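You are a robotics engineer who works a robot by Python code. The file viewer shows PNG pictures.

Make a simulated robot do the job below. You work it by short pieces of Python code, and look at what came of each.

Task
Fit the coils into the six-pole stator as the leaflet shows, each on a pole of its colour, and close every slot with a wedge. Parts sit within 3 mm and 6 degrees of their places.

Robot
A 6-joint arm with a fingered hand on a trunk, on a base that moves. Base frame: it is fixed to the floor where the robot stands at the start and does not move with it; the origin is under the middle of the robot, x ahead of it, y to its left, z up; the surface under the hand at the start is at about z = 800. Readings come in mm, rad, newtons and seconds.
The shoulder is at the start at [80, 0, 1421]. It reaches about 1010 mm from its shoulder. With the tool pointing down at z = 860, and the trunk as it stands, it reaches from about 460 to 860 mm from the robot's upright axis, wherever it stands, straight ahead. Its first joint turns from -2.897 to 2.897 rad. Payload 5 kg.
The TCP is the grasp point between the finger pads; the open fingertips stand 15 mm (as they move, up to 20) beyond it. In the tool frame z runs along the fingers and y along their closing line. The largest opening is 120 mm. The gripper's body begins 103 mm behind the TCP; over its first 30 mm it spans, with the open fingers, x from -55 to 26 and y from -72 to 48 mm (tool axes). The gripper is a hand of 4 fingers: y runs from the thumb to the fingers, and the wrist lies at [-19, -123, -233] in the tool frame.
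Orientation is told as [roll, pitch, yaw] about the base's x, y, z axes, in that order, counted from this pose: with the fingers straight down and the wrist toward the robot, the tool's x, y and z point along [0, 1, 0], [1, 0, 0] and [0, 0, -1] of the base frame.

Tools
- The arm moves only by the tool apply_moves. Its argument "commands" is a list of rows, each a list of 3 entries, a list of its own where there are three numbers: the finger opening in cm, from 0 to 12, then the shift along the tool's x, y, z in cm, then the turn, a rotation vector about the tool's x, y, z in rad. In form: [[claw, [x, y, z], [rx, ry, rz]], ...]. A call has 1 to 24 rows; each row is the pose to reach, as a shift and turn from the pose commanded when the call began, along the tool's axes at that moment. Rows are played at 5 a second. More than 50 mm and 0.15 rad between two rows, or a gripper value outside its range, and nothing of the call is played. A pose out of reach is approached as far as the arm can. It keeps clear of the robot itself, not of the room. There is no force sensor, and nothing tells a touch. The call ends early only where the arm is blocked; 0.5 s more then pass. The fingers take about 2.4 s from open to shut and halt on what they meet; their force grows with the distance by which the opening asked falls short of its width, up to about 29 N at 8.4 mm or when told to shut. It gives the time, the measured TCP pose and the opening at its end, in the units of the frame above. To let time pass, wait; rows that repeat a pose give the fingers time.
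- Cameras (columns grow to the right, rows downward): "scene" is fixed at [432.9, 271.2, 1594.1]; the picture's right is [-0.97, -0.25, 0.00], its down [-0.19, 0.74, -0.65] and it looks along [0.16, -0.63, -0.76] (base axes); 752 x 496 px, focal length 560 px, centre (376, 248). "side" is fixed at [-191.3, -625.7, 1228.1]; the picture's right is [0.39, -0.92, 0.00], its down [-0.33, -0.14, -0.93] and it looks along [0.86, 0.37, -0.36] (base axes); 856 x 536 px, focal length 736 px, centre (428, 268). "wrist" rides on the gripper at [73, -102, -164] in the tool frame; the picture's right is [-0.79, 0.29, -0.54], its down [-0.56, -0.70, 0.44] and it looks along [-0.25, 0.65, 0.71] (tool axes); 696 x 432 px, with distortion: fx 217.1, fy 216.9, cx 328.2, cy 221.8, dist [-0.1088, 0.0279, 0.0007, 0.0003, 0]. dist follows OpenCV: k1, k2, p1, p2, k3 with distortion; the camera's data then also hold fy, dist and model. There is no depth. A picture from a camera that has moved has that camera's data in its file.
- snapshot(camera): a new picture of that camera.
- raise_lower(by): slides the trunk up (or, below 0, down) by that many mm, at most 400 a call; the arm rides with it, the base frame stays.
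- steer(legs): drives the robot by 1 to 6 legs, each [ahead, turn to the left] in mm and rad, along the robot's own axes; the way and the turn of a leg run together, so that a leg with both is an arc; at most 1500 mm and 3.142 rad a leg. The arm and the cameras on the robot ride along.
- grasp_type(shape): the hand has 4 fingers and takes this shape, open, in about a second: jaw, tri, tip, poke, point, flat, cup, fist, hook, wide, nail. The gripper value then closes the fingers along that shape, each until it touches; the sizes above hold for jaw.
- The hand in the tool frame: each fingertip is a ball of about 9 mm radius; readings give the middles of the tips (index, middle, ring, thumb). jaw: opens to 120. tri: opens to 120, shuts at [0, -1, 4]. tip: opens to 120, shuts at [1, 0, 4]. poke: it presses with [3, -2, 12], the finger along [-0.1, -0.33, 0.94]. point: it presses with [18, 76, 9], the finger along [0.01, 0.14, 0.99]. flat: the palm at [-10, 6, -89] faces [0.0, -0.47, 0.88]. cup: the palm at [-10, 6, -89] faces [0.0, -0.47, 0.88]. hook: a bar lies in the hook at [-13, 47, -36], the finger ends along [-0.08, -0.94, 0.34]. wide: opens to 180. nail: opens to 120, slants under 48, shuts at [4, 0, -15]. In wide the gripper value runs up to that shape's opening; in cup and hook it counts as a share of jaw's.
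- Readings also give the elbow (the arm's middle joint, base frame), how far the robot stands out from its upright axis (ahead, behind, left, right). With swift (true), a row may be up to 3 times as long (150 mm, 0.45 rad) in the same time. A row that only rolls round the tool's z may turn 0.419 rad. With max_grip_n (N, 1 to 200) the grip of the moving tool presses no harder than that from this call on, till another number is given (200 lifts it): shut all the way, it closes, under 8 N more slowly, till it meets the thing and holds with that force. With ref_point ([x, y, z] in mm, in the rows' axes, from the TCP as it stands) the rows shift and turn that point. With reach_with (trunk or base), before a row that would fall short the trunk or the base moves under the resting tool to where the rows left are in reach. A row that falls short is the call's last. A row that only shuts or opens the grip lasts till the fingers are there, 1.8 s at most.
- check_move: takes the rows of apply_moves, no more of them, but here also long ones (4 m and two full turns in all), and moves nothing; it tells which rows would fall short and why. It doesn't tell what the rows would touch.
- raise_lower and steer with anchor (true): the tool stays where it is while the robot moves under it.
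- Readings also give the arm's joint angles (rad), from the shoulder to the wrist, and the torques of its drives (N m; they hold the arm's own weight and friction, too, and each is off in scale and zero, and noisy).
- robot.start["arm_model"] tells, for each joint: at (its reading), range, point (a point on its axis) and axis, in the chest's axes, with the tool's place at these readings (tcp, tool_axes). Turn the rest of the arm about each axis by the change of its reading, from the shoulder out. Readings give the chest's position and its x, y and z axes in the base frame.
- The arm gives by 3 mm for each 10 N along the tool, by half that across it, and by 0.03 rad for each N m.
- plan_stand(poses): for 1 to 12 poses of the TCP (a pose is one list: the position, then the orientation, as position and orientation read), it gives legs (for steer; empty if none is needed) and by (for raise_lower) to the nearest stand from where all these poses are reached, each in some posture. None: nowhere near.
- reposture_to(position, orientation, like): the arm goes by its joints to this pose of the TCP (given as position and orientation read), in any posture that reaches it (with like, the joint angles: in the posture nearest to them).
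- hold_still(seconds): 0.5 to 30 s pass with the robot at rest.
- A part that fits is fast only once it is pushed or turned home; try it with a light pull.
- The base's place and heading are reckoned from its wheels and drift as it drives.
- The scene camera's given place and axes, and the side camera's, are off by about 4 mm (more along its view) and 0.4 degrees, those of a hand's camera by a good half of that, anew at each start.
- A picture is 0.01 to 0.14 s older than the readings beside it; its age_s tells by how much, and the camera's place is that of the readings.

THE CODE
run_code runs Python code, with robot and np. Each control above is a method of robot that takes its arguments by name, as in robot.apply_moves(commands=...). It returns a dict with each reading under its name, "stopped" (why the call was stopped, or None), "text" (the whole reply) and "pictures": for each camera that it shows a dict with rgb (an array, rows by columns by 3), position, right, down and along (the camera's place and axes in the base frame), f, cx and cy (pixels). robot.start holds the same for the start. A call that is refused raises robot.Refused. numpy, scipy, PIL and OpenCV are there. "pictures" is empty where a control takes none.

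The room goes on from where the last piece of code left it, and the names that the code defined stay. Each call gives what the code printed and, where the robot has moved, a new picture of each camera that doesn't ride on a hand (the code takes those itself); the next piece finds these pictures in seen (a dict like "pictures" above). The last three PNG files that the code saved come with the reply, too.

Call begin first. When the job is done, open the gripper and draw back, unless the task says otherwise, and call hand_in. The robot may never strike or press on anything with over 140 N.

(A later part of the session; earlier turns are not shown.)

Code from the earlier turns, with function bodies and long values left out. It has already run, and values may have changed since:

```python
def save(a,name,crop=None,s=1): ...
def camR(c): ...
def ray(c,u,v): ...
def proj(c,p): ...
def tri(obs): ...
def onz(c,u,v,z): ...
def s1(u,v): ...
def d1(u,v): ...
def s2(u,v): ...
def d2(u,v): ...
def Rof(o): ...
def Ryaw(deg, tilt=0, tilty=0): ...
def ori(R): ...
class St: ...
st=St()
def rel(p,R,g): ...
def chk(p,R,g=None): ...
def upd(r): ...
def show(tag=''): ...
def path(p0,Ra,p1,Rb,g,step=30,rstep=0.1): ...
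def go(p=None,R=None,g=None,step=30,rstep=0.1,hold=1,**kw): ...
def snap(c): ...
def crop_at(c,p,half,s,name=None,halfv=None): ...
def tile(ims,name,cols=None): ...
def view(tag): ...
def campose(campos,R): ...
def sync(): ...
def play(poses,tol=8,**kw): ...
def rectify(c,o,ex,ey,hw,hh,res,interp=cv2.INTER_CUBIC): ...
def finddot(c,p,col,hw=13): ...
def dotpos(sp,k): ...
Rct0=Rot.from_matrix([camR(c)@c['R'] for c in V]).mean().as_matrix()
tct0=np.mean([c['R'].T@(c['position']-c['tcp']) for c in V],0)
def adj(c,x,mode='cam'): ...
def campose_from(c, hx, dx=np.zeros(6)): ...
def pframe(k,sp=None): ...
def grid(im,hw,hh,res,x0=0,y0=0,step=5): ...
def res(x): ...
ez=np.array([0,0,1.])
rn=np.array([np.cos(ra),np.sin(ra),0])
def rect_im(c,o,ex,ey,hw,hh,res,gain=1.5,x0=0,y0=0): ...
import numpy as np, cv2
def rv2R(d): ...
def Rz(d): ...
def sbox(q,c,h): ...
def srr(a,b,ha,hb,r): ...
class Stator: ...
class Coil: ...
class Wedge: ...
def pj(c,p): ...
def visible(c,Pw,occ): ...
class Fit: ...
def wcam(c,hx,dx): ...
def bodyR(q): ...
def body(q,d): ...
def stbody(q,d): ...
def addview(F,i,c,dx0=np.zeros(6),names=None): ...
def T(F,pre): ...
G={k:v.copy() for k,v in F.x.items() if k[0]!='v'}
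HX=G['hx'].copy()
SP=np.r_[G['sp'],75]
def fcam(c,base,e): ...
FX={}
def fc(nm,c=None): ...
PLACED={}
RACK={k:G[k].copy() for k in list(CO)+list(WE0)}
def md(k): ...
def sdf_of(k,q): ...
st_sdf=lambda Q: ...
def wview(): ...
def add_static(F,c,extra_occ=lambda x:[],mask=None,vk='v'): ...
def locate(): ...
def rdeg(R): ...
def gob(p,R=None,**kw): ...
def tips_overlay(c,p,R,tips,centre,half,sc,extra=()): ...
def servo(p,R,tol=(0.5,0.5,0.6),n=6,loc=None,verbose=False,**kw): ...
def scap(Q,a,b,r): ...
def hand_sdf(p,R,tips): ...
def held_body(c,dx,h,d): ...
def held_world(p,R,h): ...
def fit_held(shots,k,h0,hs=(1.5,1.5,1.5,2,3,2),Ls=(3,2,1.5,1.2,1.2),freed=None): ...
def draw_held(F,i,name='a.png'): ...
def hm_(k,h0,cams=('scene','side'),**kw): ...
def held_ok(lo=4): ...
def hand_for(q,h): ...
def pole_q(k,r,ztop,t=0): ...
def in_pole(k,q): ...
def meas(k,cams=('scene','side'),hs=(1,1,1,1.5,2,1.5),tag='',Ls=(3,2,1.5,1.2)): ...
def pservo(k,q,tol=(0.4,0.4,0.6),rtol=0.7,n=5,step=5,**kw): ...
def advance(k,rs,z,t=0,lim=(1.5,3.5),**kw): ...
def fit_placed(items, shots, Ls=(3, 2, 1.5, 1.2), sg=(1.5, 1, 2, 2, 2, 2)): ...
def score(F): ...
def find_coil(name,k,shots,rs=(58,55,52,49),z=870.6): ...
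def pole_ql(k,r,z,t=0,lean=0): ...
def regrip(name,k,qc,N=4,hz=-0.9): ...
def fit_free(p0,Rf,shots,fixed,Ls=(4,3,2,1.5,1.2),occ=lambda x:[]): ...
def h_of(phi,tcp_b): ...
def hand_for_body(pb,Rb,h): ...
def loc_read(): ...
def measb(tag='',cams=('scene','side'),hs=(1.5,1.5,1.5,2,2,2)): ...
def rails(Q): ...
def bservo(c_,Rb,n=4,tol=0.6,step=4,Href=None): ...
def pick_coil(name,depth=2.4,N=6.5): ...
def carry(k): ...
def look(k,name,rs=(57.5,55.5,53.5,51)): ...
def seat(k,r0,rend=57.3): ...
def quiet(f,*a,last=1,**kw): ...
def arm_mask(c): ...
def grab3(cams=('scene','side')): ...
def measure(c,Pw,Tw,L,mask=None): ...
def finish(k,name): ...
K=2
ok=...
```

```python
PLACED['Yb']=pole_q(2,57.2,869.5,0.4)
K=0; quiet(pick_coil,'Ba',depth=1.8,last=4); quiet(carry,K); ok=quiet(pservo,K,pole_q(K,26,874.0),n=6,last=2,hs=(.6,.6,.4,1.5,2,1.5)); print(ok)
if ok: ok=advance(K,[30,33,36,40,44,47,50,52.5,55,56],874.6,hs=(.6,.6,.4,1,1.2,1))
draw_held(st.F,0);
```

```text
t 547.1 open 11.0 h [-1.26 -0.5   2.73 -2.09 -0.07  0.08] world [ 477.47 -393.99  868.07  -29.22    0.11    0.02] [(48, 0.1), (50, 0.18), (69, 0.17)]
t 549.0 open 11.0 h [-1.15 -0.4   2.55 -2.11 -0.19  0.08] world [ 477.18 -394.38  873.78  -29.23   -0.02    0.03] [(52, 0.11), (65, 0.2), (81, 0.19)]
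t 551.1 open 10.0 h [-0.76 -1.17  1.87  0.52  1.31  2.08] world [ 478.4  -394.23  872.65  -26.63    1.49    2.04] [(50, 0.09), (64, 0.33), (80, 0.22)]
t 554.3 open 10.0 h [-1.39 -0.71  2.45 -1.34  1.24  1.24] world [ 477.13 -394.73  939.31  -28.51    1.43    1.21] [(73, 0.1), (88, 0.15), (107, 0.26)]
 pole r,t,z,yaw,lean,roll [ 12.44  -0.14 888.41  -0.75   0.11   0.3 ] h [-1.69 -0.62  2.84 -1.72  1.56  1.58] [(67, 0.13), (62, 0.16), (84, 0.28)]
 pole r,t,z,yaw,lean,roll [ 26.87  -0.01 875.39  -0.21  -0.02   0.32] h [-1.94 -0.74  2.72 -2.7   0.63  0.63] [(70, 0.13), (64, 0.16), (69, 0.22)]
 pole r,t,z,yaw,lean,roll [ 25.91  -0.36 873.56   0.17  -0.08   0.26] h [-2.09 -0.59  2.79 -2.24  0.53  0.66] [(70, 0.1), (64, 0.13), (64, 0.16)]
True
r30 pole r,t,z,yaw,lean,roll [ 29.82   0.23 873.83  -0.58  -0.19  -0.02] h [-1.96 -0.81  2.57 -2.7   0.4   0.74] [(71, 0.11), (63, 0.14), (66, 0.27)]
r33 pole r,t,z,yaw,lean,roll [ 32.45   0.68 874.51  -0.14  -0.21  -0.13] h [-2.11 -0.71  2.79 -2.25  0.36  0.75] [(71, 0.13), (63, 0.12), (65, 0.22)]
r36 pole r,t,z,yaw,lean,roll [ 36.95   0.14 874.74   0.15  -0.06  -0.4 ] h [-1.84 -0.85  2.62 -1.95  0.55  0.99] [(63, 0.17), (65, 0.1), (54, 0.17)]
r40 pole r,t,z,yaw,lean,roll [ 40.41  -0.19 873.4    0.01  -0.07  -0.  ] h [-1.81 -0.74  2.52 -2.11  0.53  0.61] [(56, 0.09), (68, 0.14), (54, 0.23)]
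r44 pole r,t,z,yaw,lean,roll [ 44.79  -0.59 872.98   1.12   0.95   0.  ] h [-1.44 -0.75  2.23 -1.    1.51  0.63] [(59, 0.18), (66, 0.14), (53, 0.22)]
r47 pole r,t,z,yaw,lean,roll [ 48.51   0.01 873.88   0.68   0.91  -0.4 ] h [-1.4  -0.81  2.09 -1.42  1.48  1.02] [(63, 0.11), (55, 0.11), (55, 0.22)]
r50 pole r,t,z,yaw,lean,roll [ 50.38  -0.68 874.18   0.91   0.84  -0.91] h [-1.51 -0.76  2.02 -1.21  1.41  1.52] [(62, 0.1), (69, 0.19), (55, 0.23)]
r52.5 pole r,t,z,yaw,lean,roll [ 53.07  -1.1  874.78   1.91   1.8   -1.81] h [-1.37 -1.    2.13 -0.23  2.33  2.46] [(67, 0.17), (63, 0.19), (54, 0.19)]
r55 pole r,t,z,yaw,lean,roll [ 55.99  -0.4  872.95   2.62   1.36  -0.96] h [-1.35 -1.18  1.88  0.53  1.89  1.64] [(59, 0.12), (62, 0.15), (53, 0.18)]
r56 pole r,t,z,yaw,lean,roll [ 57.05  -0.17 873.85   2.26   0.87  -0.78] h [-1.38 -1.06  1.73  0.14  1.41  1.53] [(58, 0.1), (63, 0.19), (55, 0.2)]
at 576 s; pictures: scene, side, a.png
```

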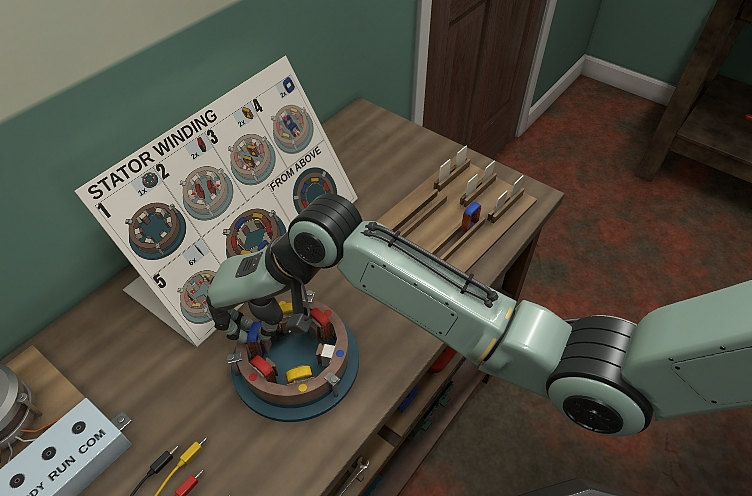

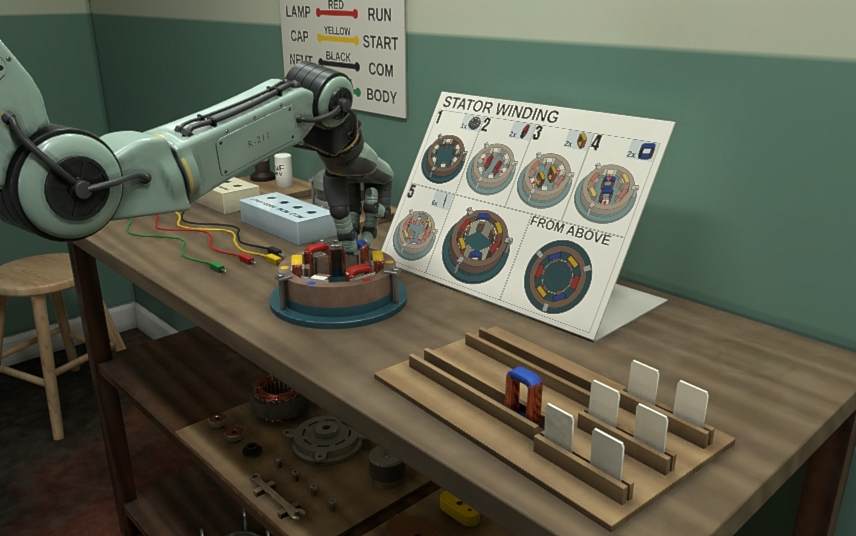

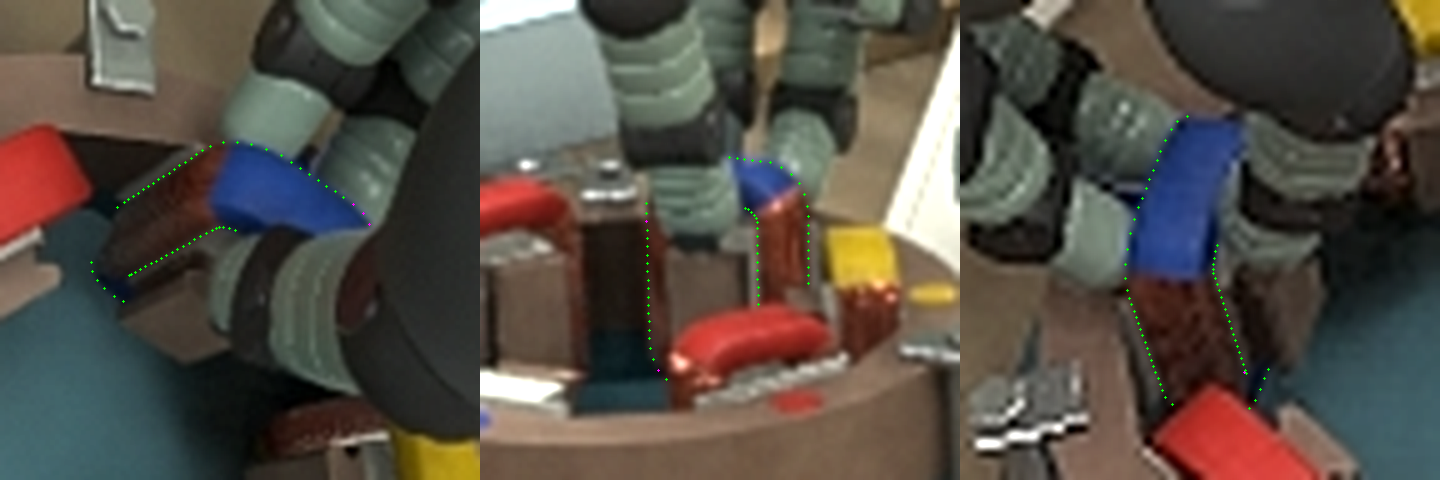

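```python
gob(st.tp+[0,0,-1.0],step=1,hold=1); qc=finish(K,'Ba')
import shutil; shutil.copy('a.png','b.png')
d=in_pole(K,qc); assert d[0]>56 and abs(d[4])<3
K=3; quiet(pick_coil,'Bb',depth=1.8,last=4); quiet(carry,K); ok=quiet(pservo,K,pole_q(K,26,874.0),n=6,last=2,hs=(.6,.6,.4,1.5,2,1.5)); print(ok)
if ok: ok=advance(K,[30,33,36,40,44,47,50,52.5,55,56],874.6,hs=(.6,.6,.4,1,1.2,1))
draw_held(st.F,0);
```

```text
Ba score 0.67 [ 53.2    0.19 869.58   2.26   0.11  -0.1 ]
shut pole r,t,z,yaw,lean,roll [ 53.39   0.12 869.99   1.35  -0.13  -0.5 ] h [-1.48 -0.83 -0.71  1.55 -0.17  0.53] [(56, 0.14), (54, 0.25), (51, 0.22)]
57.3 pole r,t,z,yaw,lean,roll [ 57.55  -0.41 869.78   1.1   -0.56  -0.86] h [-0.8  -0.6  -1.37  2.19  3.43  0.9 ] [(48, 0.12), (52, 0.16), (47, 0.15)]
57.3 pole r,t,z,yaw,lean,roll [ 57.76   0.27 869.61   0.88  -0.3    0.11] h [-0.85 -0.48 -1.24  2.01  3.69 -0.08] [(47, 0.09), (48, 0.15), (50, 0.16)]
open pole r,t,z,yaw,lean,roll [ 57.65   0.15 869.74   0.45  -0.2   -0.1 ] h [-1.02 -0.47 -0.07  1.58  3.81  0.09] [(60, 0.13), (75, 0.15), (50, 0.12)]
Ba score 0.69 [ 57.71   0.21 869.57   0.52   0.08   0.17]
t 614.7 open 9.6 h [-1.04 -0.77  2.88 -0.09  0.48  1.09] world [ 445.57 -457.37  868.19  -27.59    0.45    1.22] [(47, 0.08), (52, 0.24), (67, 0.19)]
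t 616.6 open 9.6 h [-0.57 -1.18  1.94 -0.01 -0.09  1.77] world [ 445.66 -457.53  874.27  -27.47   -0.14    1.91] [(52, 0.08), (59, 0.18), (85, 0.19)]
t 618.7 open 9.6 h [-0.55 -1.11  1.89  0.26 -0.26  1.62] world [ 444.52 -457.14  874.57  -27.22   -0.32    1.76] [(55, 0.06), (57, 0.14), (86, 0.22)]
t 621.9 open 9.6 h [-0.16 -1.13  1.11 -0.16  0.2   1.42] world [ 446.35 -455.84  939.36  -27.64    0.16    1.6 ] [(70, 0.08), (73, 0.16), (106, 0.22)]
 pole r,t,z,yaw,lean,roll [ 11.92  -0.62 890.28  -1.05  -0.67  -0.41] h [-1.03 -0.63  2.77 -2.32  1.34  0.83] [(71, 0.16), (63, 0.11), (81, 0.25)]
 pole r,t,z,yaw,lean,roll [ 25.48  -0.5  873.64  -0.31  -0.2   -0.01] h [-1.3  -1.09  2.45 -0.56  1.06 -0.21] [(61, 0.13), (60, 0.24), (42, 0.31)]
 pole r,t,z,yaw,lean,roll [ 26.45  -0.34 873.19  -0.55  -0.21   0.01] h [-1.34 -1.13  2.4  -0.78  1.07 -0.19] [(62, 0.16), (58, 0.12), (41, 0.27)]
False
at 638 s; pictures: scene, side, b.png, a.png
```

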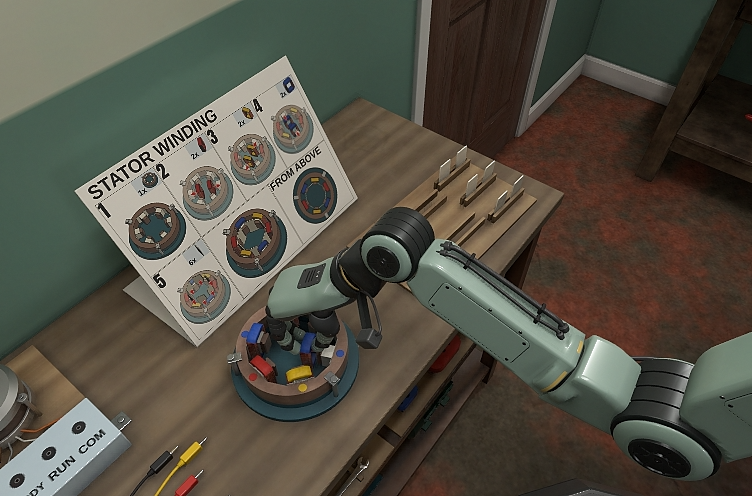

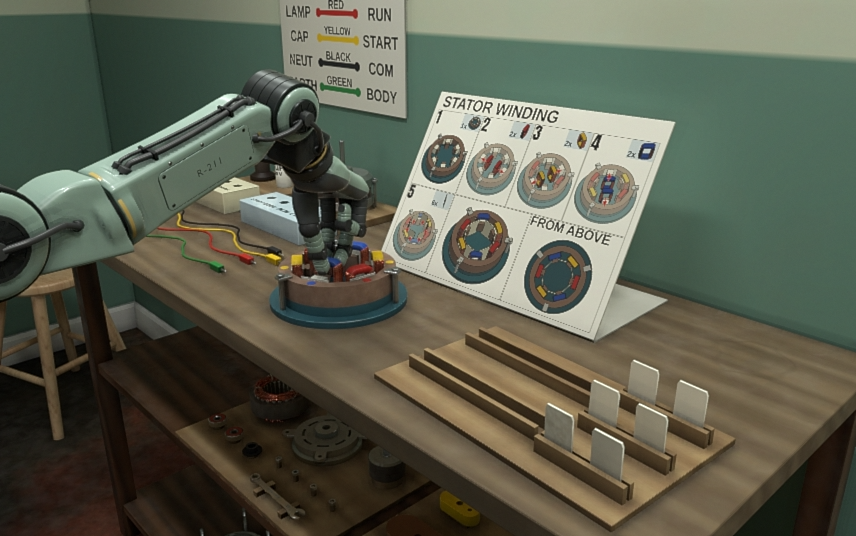

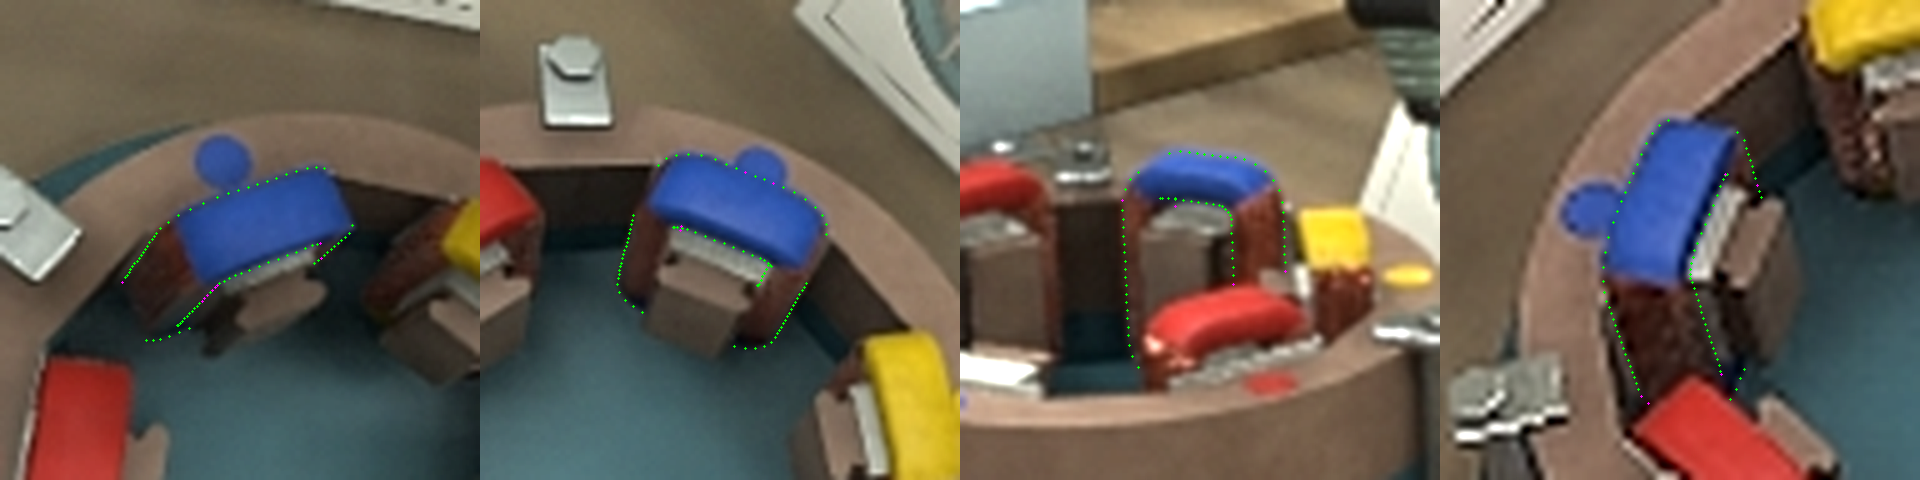

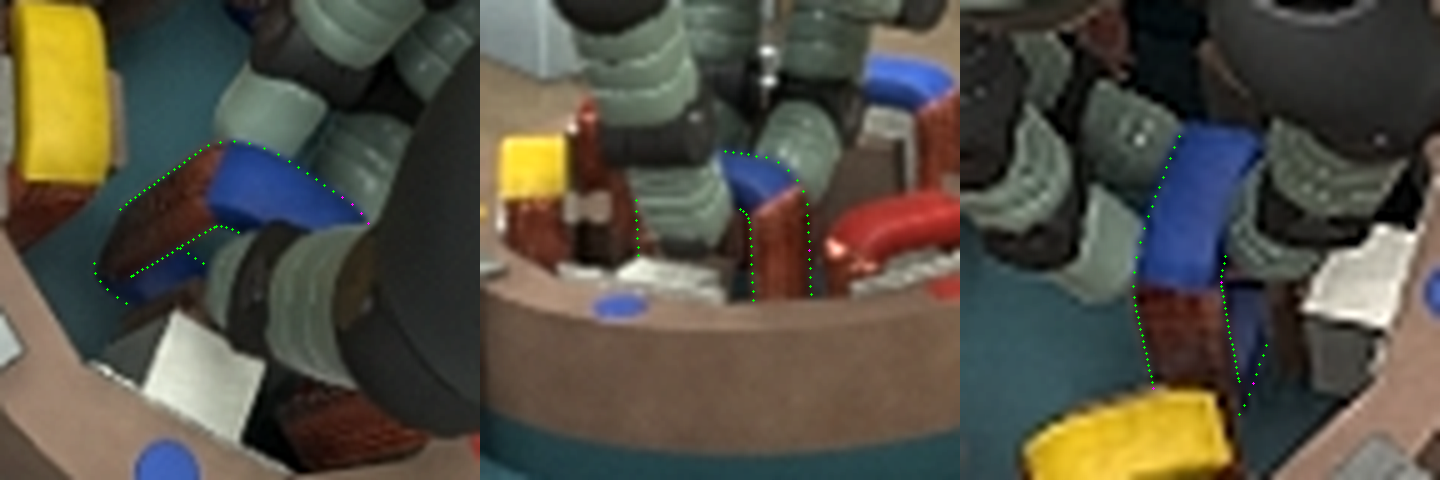

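```python
ok=advance(K,[30,33,36,40,44,47,50,52.5,55,56],874.6,hs=(.6,.6,.4,1,1.2,1))
if ok:
    gob(st.tp+[0,0,-0.7],step=1,hold=1); qc=finish(K,'Bb')
else: draw_held(st.F,0)
```

```text
r30 pole r,t,z,yaw,lean,roll [ 30.25   0.32 875.46  -1.54  -1.1   -0.09] h [-1.41 -0.74  2.54 -2.32  2.03 -0.49] [(59, 0.12), (56, 0.23), (41, 0.17)]
r33 pole r,t,z,yaw,lean,roll [ 32.75  -0.44 875.44  -0.54  -1.15  -0.07] h [-1.37 -0.74  2.67 -1.34  2.13 -0.45] [(57, 0.1), (47, 0.19), (36, 0.18)]
r36 pole r,t,z,yaw,lean,roll [ 36.57  -0.33 874.63   0.56  -0.15   0.5 ] h [-1.64 -1.15  2.45 -0.24  1.12  0.16] [(56, 0.17), (56, 0.31), (40, 0.26)]
r40 pole r,t,z,yaw,lean,roll [ 40.07   0.53 873.85   1.04   0.58   1.28] h [-1.86 -1.17  2.46  0.24  0.38  0.93] [(58, 0.1), (59, 0.26), (37, 0.17)]
r44 pole r,t,z,yaw,lean,roll [ 44.43  -0.82 874.41   0.69   0.86  -0.15] h [-1.76 -0.98  2.17 -0.12  0.12 -0.5 ] [(49, 0.13), (53, 0.27), (37, 0.27)]
r47 pole r,t,z,yaw,lean,roll [ 47.52  -0.88 874.41   0.58   0.59  -0.76] h [-1.51 -0.62  1.89 -0.2   0.4  -1.11] [(43, 0.09), (50, 0.25), (34, 0.16)]
r50 pole r,t,z,yaw,lean,roll [ 49.97  -0.83 873.72   0.91   0.56  -0.88] h [-1.48 -0.65  1.87  0.16  0.44 -1.22] [(40, 0.09), (49, 0.14), (35, 0.2)]
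r52.5 pole r,t,z,yaw,lean,roll [ 53.06  -0.83 874.23   1.53   0.01  -0.68] h [-1.47 -0.51  1.98  0.75  1.03 -1.02] [(38, 0.07), (44, 0.19), (28, 0.11)]
r55 pole r,t,z,yaw,lean,roll [ 56.04  -0.92 874.66   1.26  -0.12  -1.31] h [-1.31 -0.42  1.81  0.5   1.11 -1.63] [(36, 0.12), (44, 0.24), (27, 0.18)]
r56 pole r,t,z,yaw,lean,roll [ 56.88  -0.8  873.97   0.89  -0.51  -0.78] h [-1.49 -0.25  1.94  0.12  1.49 -1.11] [(34, 0.11), (39, 0.1), (27, 0.23)]
Bb score 0.62 [ 57.66  -1.17 869.76   0.5   -0.05   0.21]
at 658 s; pictures: scene, side, a.png
```

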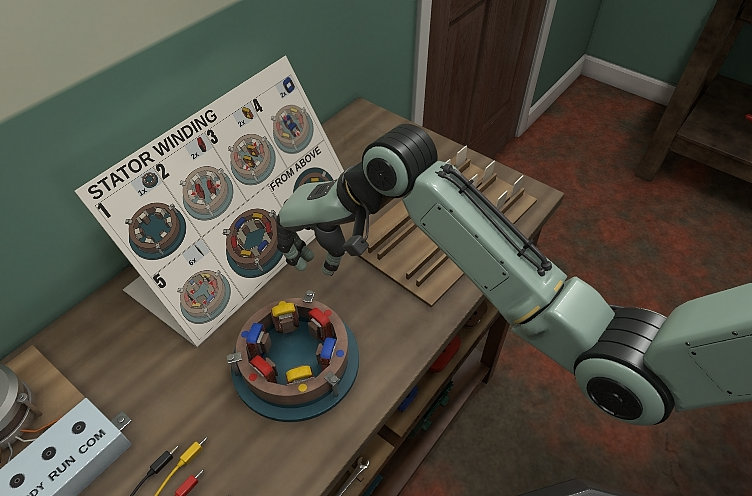

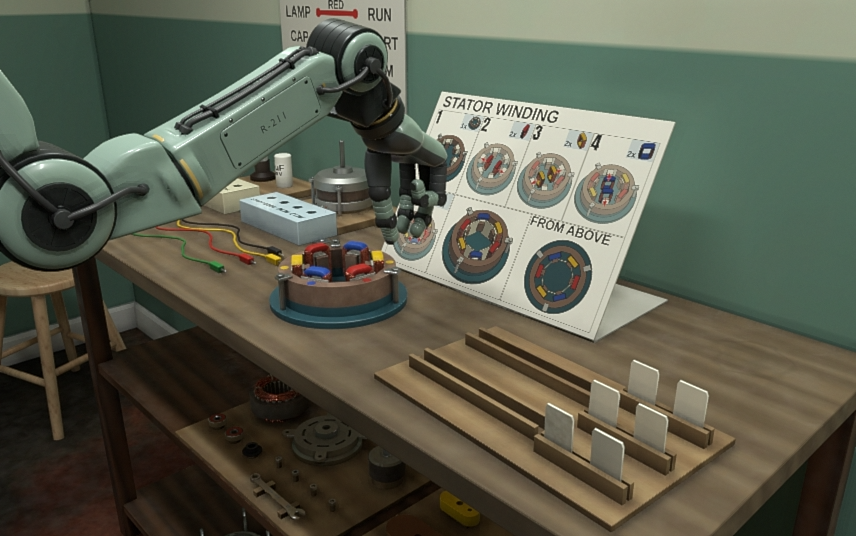

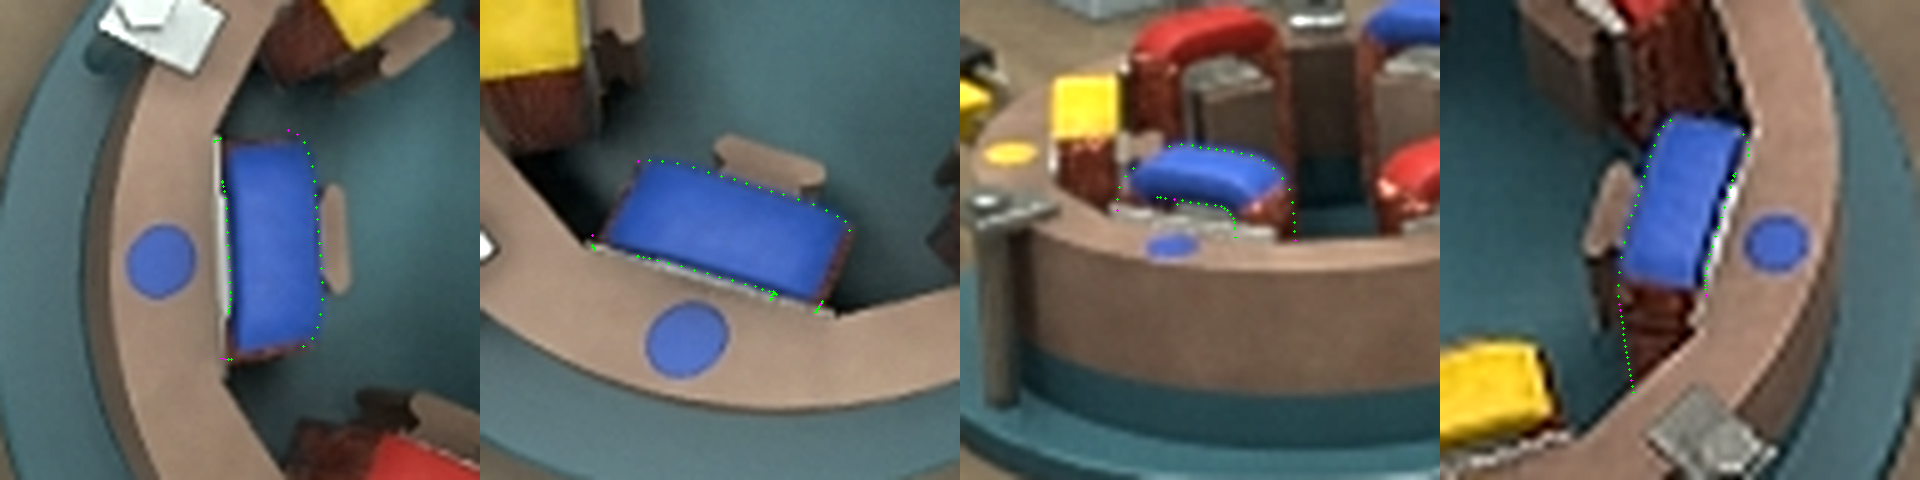

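```python
import pickle
pickle.dump(dict(G=G,HX=HX,FX=FX,PLACED=PLACED,RACK=RACK,Rct0=Rct0,tct0=tct0),open('state.pkl','wb'))
for k in RACK: RACK[k][2]=864.0
RACK['w6'][4]=-1.5
G['wd'][1]=28.3
def wedge_grip(name,depth=3.5,N=5):
    q=RACK[name].copy(); R=Ryaw(-27.1); top=q[:3]-rn*49*np.sin(np.radians(q[4]))*0.8; pg=top+R@[0.5,1.0,0]-[0,0,depth]
    gob([st.tp[0],st.tp[1],max(st.tp[2],925)]); gob(pg+[0,0,55],R,g=2.0); servo(pg+[0,0,22],R,n=2,tol=(.8,.8,.8),step=10); servo(pg,R,step=7,n=5,tol=(.7,.6,.7))
    RACK.pop(name); st.k=name; st.H=np.array([-1,-.5,depth,0,0,0]); st.pg=st.tp.copy()
    go(g=0.0,hold=6,max_grip_n=N); st.H=hm_(name,st.H); print(st.r['fingertips'])
    gob(st.pg+[0,0,6],step=2,hold=6); st.H=hm_(name,st.H)
wedge_grip('w1'); go(hold=10); st.H=hm_('w1',st.H); print(st.r['fingertips']); draw_held(st.F,0);
```

```text
servo 2 err(tool) [-1.03  0.33  0.74] [-0.11 -0.11 -0.05] bias [-0.24  1.88  0.89]
servo 5 err(tool) [-0.18 -0.26 -0.01] [-0.11 -0.13 -0.06] bias [-1.12 -0.37  0.9 ]
t 670.6 open 0.0 h [ 0.37  0.    3.29  0.63  1.65 -1.64] world [ 515.59 -565.3   863.65  -26.55    1.51   -1.69] [(21, 0.06), (29, 0.12), (28, 0.11)]
[[11.9, 8.4, 5.1], [-11.3, 7.7, 4.1], [-33.1, -5.7, -76.0], [-0.2, -9.8, 3.5]]
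t 672.5 open 0.0 h [ 0.32  0.56  3.93  1.09  3.26 -2.26] world [ 516.13 -565.69  869.34  -26.1     3.15   -2.32] [(25, 0.16), (34, 0.08), (31, 0.11)]
t 674.8 open 0.0 h [ 0.29  0.53  3.92  0.8   2.97 -1.81] world [ 516.1  -565.67  869.37  -26.38    2.85   -1.87] [(25, 0.17), (34, 0.07), (35, 0.11)]
[[11.9, 8.4, 5.1], [-12.0, 8.2, 4.3], [-33.1, -5.7, -76.0], [0.9, -9.9, 2.9]]
at 675 s; pictures: scene, side, a.png
```

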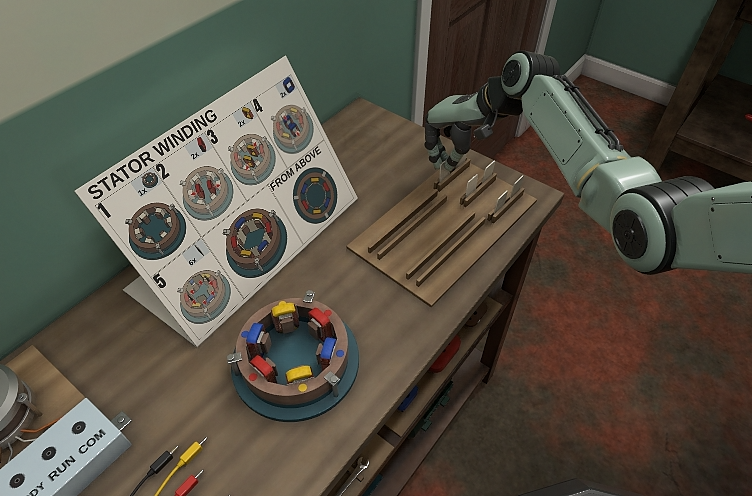

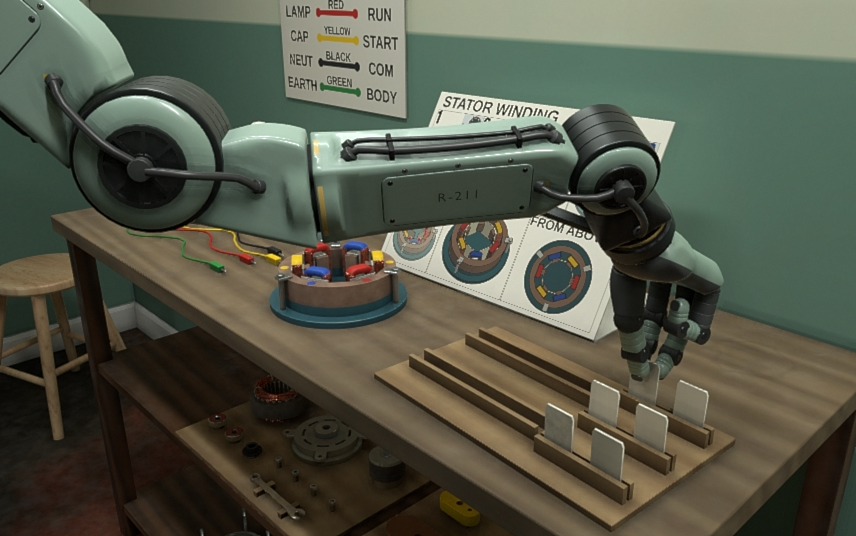

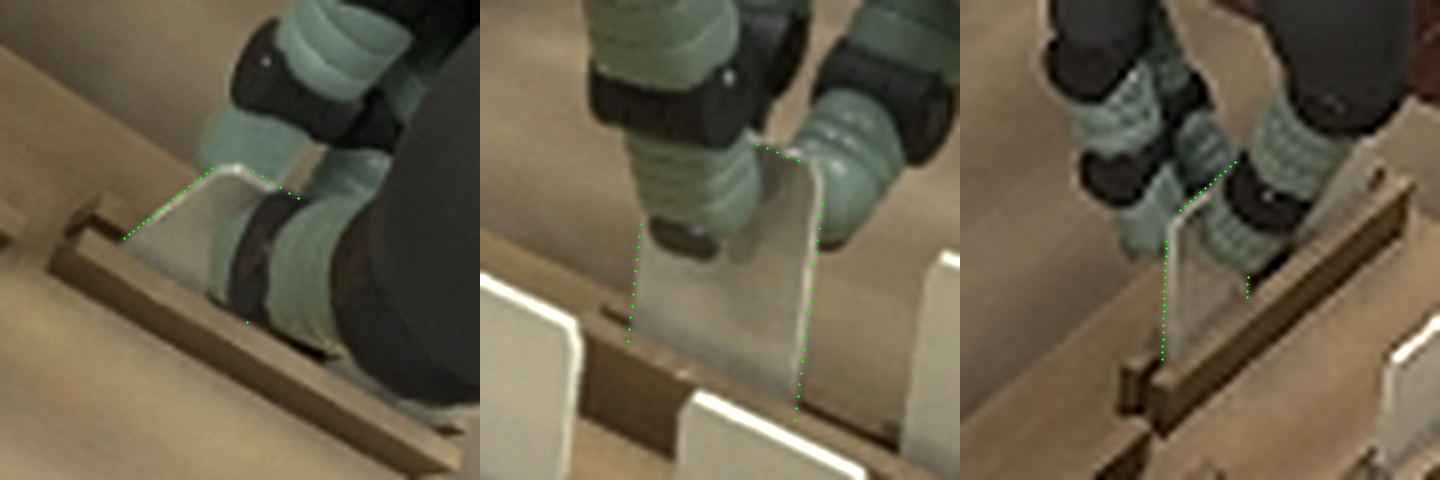

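```python
def held_ok():
    t=np.array(st.r['fingertips']); gap=(t[0,1]+t[1,1])/2-t[3,1]
    if gap<(14 if st.k[0]=='w' else 22): raise RuntimeError('lost? gap %.1f'%gap)
gob(st.pg+[0,0,22],step=3,hold=3); held_ok(); st.H=hm_('w1',st.H,hs=(1,1,1,2,5,2),Ls=(5,3,2,1.5,1.2))
gob(st.pg+[0,0,40],step=6,hold=3); st.H=hm_('w1',st.H)
gob([540,-440,905],Ryaw(-10),step=10,rstep=0.04,hold=3); held_ok(); st.H=hm_('w1',st.H); ims=draw_held(st.F,0,None)
sh=grab3(); pb,Rb,_=held_body(sh['w'],st.F.x['v0'],st.H,G['wd']); cc=wcam(sh['w'],HX,st.F.x['v0'])
tile(ims,'a.png'); tile([rect_im(c_,pb-Rb[:,0]*1,-Rb[:,1],Rb[:,2],22,35,0.11,1.3) for c_ in (cc,sh['side'],sh['scene'])],'b.png')
```

```text
t 676.7 open 0.0 h [ 0.28  0.15  4.37  1.13  3.51 -1.14] world [ 516.69 -565.07  887.32  -26.07    3.37   -1.19] [(39, 0.1), (48, 0.19), (47, 0.15)]
t 678.0 open 0.0 h [ 0.06  0.35  4.89  1.51  3.38 -1.01] world [ 516.78 -565.31  904.76  -25.7     3.23   -1.05] [(39, 0.1), (49, 0.15), (43, 0.14)]
t 681.3 open 0.0 h [-0.34 -0.02  5.13  0.74  3.29  1.18] world [ 540.02 -439.96  910.6    -9.31    3.5     1.5 ] [(39, 0.14), (48, 0.12), (48, 0.23)]
at 681 s; pictures: scene, side, a.png, b.png
```

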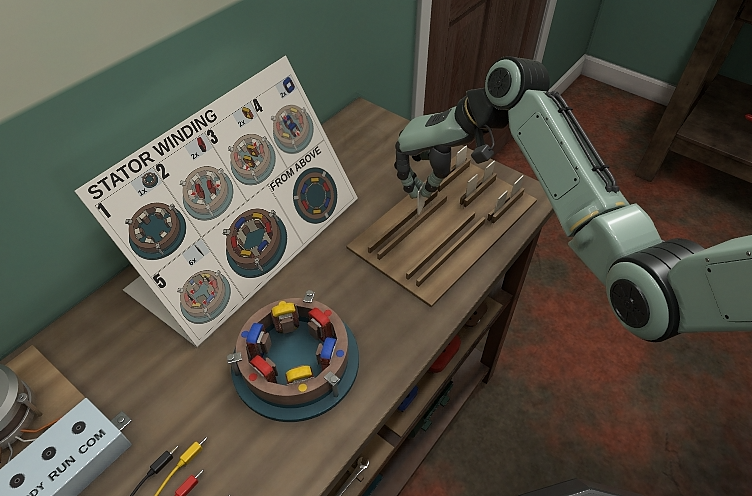

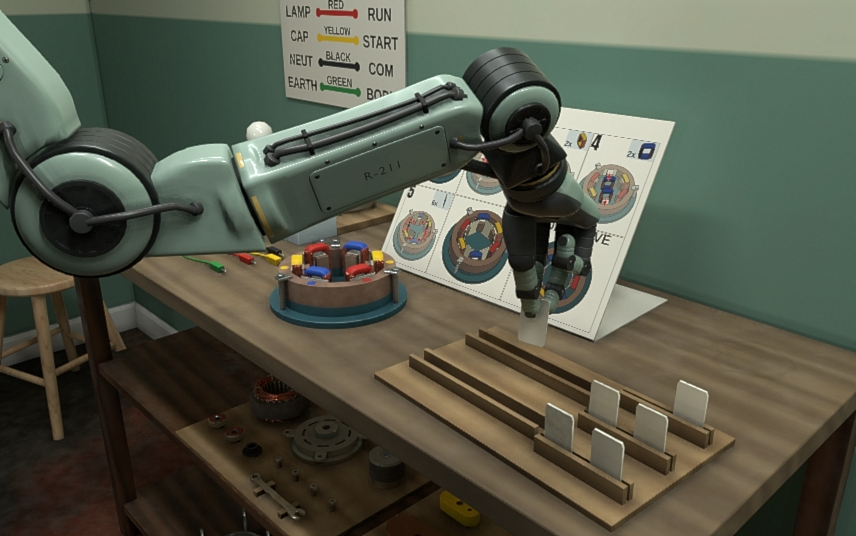

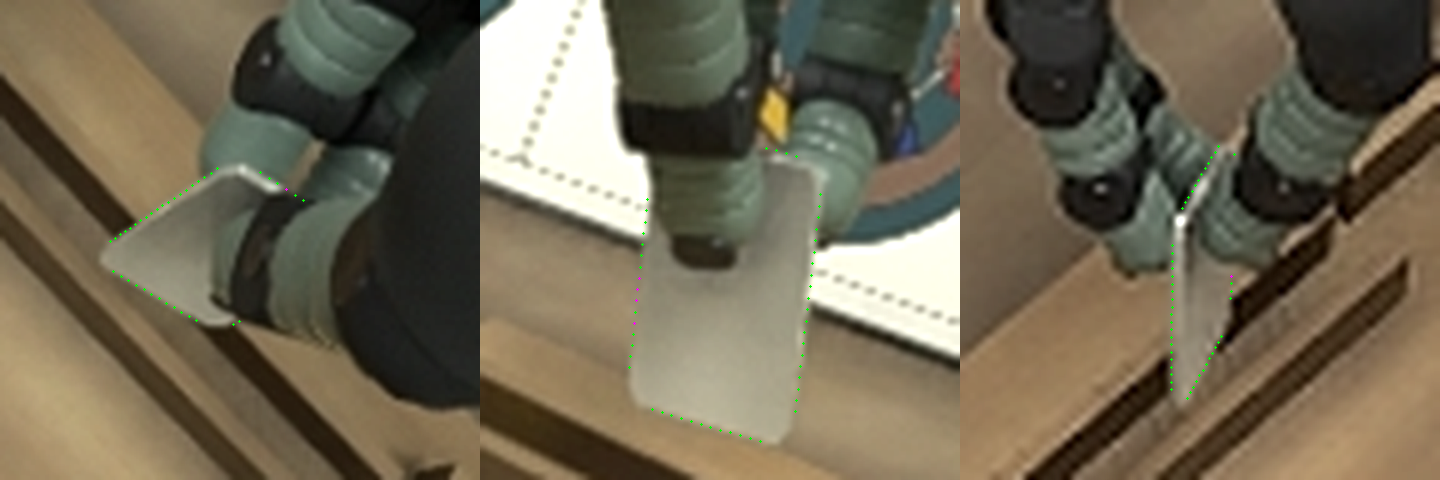

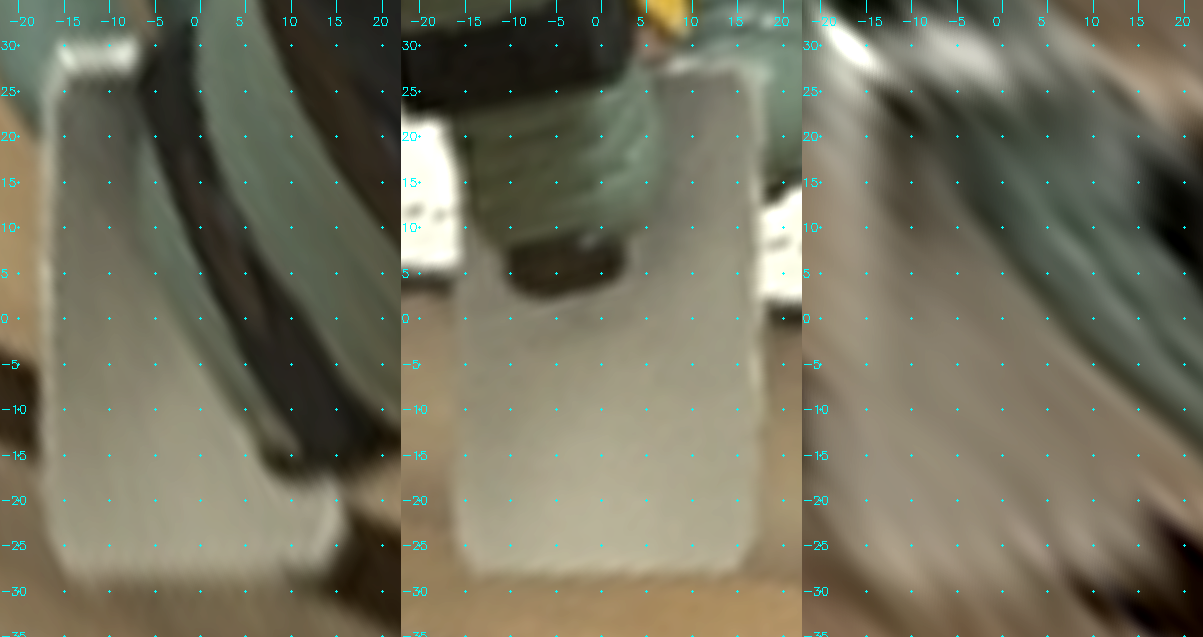

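```python
def wpts(s,sel,d):
    Ps=[];Ts=[]
    f=(np.arange(22)+.5)/22; z=-d[1]+5+f*(2*d[1]-10)
    for k,sg in ((0,1),(1,-1)):
        Ps.append(np.c_[0*z+sel[k]*d[2],0*z+sg*d[0],z]);Ts.append(np.tile([0,0,1.],(22,1)))
    y=((np.arange(16)+.5)/16*2-1)*(d[0]-3.5)
    for k,sg in ((2,1),(3,-1)):
        Ps.append(np.c_[0*y+sel[k]*d[2],y,0*y+sg*d[1]]);Ts.append(np.tile([0,1.,0],(16,1)))
    return np.vstack(Ps),np.vstack(Ts)
Wedge.pts=wpts
shots=[sh]
for p,y in (([620,-290,925],-10),([660,-190,935],-25),([668,-113,935],0),([668,-113,935],32)):
    gob(p,Ryaw(y),step=12,rstep=0.05,hold=2); held_ok(); shots.append(grab3())
for s_ in shots:
    F=fit_held([s_],'w1',st.H,freed=[.5,1,.3,1e-6,1e-6,1e-6]); print(F.x['h'],F.x['d'][:3],F.sd['d'][:3],[a[1:] for a in F.stats() if a[0][0]=='0'])
st.H=F.x['h'].copy(); draw_held(F,0);
```

```text
[-0.15 -0.02  4.53  1.38  3.56  1.45] [16.5  27.85  1.02] [0.11 0.16 0.17] [(48, 0.11), (56, 0.11), (57, 0.18)]
[ 0.71  0.29  3.52 -0.47  5.03 -0.12] [16.61 27.15  0.64] [0.13 0.15 0.17] [(47, 0.12), (56, 0.07), (60, 0.12)]
[ 0.    0.83  5.26 -1.44  3.84 -0.5 ] [16.66 28.08  0.78] [0.18 0.17 0.18] [(49, 0.13), (35, 0.18), (57, 0.1)]
[ 0.71  0.56  3.65 -2.39  4.77  0.39] [16.27 27.3   0.74] [0.13 0.16 0.17] [(50, 0.06), (55, 0.06), (59, 0.12)]
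[-0.04  0.72  4.9  -1.9   3.57 -0.16] [16.41 27.94  1.05] [0.08 0.15 0.12] [(49, 0.09), (60, 0.12), (62, 0.18)]
at 693 s; pictures: scene, side, a.png
```

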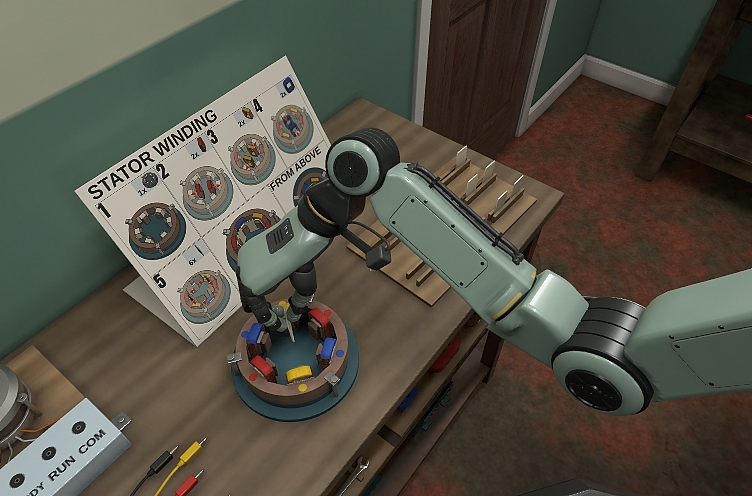

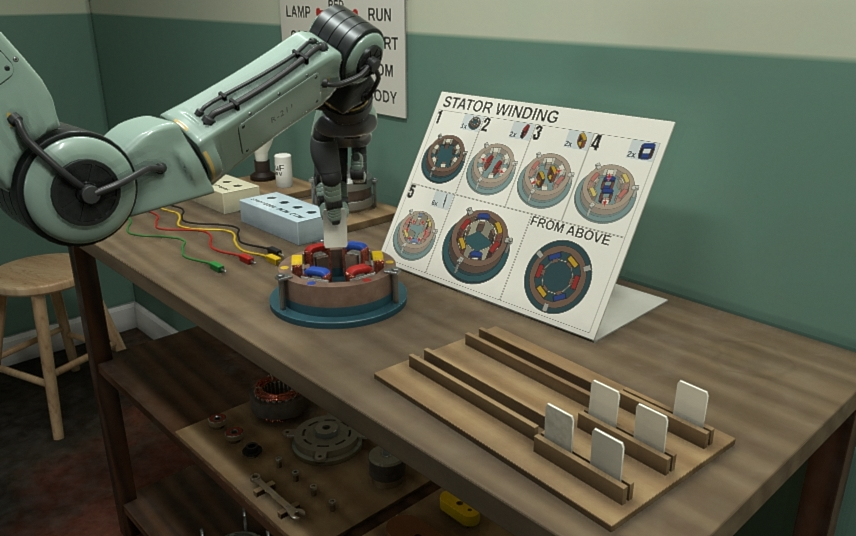

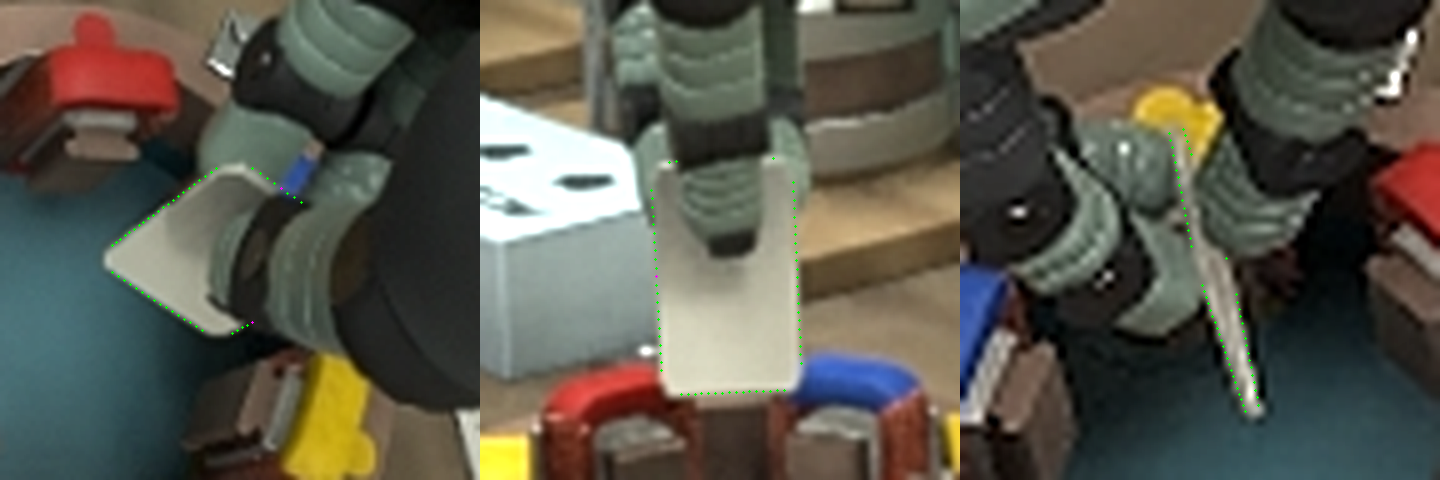

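```python
G['wd'][:3]=[16.4,28.0,1.0]; RS=44.1; WL=56.0
SYAW={0:31.9,1:-88.1,2:-28.1,3:31.9,4:-88.1,5:-28.1}
def slot_q(j,zb,r=RS,t=0):
    O,er,et=pframe(j+0.5); return np.r_[(O+er*r+et*t)[:2],zb+WL,SYAW[j],0,0]
def in_slot(j,q):
    O,er,et=pframe(j+0.5); Rb=bodyR(q); b=q[:3]-Rb[:,2]*WL; d=b-O; up=Rb[:,2]; yaw=(q[3]-SP[3]-60*j-30+90)%180-90
    return np.array([d@er,d@et,b[2],yaw,np.degrees(np.arcsin(up@er)),np.degrees(np.arcsin(up@et))])
def wmeas(j,tag='',hs=(.7,.7,.7,1.5,1.5,1.5),Ls=(2.5,1.5,1.2,1.2),cams=('scene','side')):
    sh=grab3(cams); F=fit_held([sh],st.k,st.H,hs=hs,Ls=Ls); st.H=F.x['h'].copy(); st.q=held_world(st.lp,st.lR,st.H); st.sh=sh; st.d=in_slot(j,st.q)
    print(tag,'foot r,t,z,yaw,lean,roll',st.d,'h',st.H,[a[1:] for a in F.stats() if a[0][0]=='0']); return st.d
def wgo(j,zb,step=4):
    p,R=hand_for(slot_q(j,zb),st.H); gob(p,R,step=step,rstep=0.03,hold=2)
def wservo(j,zb,tol=(0.25,0.4,0.8),rtol=(0.9,1.2,1.2),n=8,**kw):
    O,er,et=pframe(j+0.5)
    for i in range(n):
        d=st.d; e=d[:3]-[RS,0,zb]
        if np.all(np.abs(e)<tol) and np.all(np.abs(d[3:])<rtol): return True
        if np.abs(e[:2]).max()>5: raise RuntimeError('far')
        if np.any(np.abs(d[3:])>=rtol):
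            # turn about the foot
            foot=st.q[:3]-bodyR(st.q)[:,2]*WL; Rc=rv2R(0.8*rdeg(Rz(SYAW[j])@bodyR(st.q).T))
            tp=st.tp+(Rc-np.eye(3))@(st.lp-foot); tR=Rc@st.tR
        else: tp,tR=st.tp,st.tR
        gob(tp-(er*e[0]+et*e[1]+ez*e[2])*np.where(np.linalg.norm(e)>1.5,0.9,0.7),tR,step=3,rstep=0.03,hold=2); wmeas(j,**kw)
    return False
J=0; wmeas(J); wgo(J,875,step=8); wmeas(J); wservo(J,875,tol=(.6,.7,1.2),n=4)
gob(st.tp-[0,0,17.5],step=4,hold=2); wmeas(J,'low'); print(wservo(J,857.2)); draw_held(st.F,0);
```

```text
foot r,t,z,yaw,lean,roll [ -3.42   0.99 882.91  -2.21   3.41   0.15] h [-0.02  0.74  4.96 -2.09  3.61 -0.2 ] [(49, 0.1), (60, 0.13), (62, 0.18)]
 foot r,t,z,yaw,lean,roll [ 45.77   1.14 874.61  -0.64   0.01   0.43] h [ 0.02  0.75  4.93 -2.47  3.67 -0.33] [(48, 0.07), (58, 0.08), (62, 0.15)]
 foot r,t,z,yaw,lean,roll [ 43.56  -0.09 875.31  -0.32  -0.07   0.25] h [ 0.12  0.71  4.84 -2.09  3.69 -0.1 ] [(49, 0.11), (57, 0.12), (62, 0.17)]
low foot r,t,z,yaw,lean,roll [ 42.62  -0.63 856.9   -0.51  -0.05   0.43] h [ 0.27  0.73  4.49 -2.27  3.72 -0.32] [(50, 0.11), (60, 0.12), (62, 0.2)]
 foot r,t,z,yaw,lean,roll [ 43.96   0.04 856.89  -0.54  -0.11   0.42] h [ 0.26  0.68  4.39 -2.31  3.67 -0.3 ] [(50, 0.1), (59, 0.08), (61, 0.11)]
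True
at 697 s; pictures: scene, side, a.png
```

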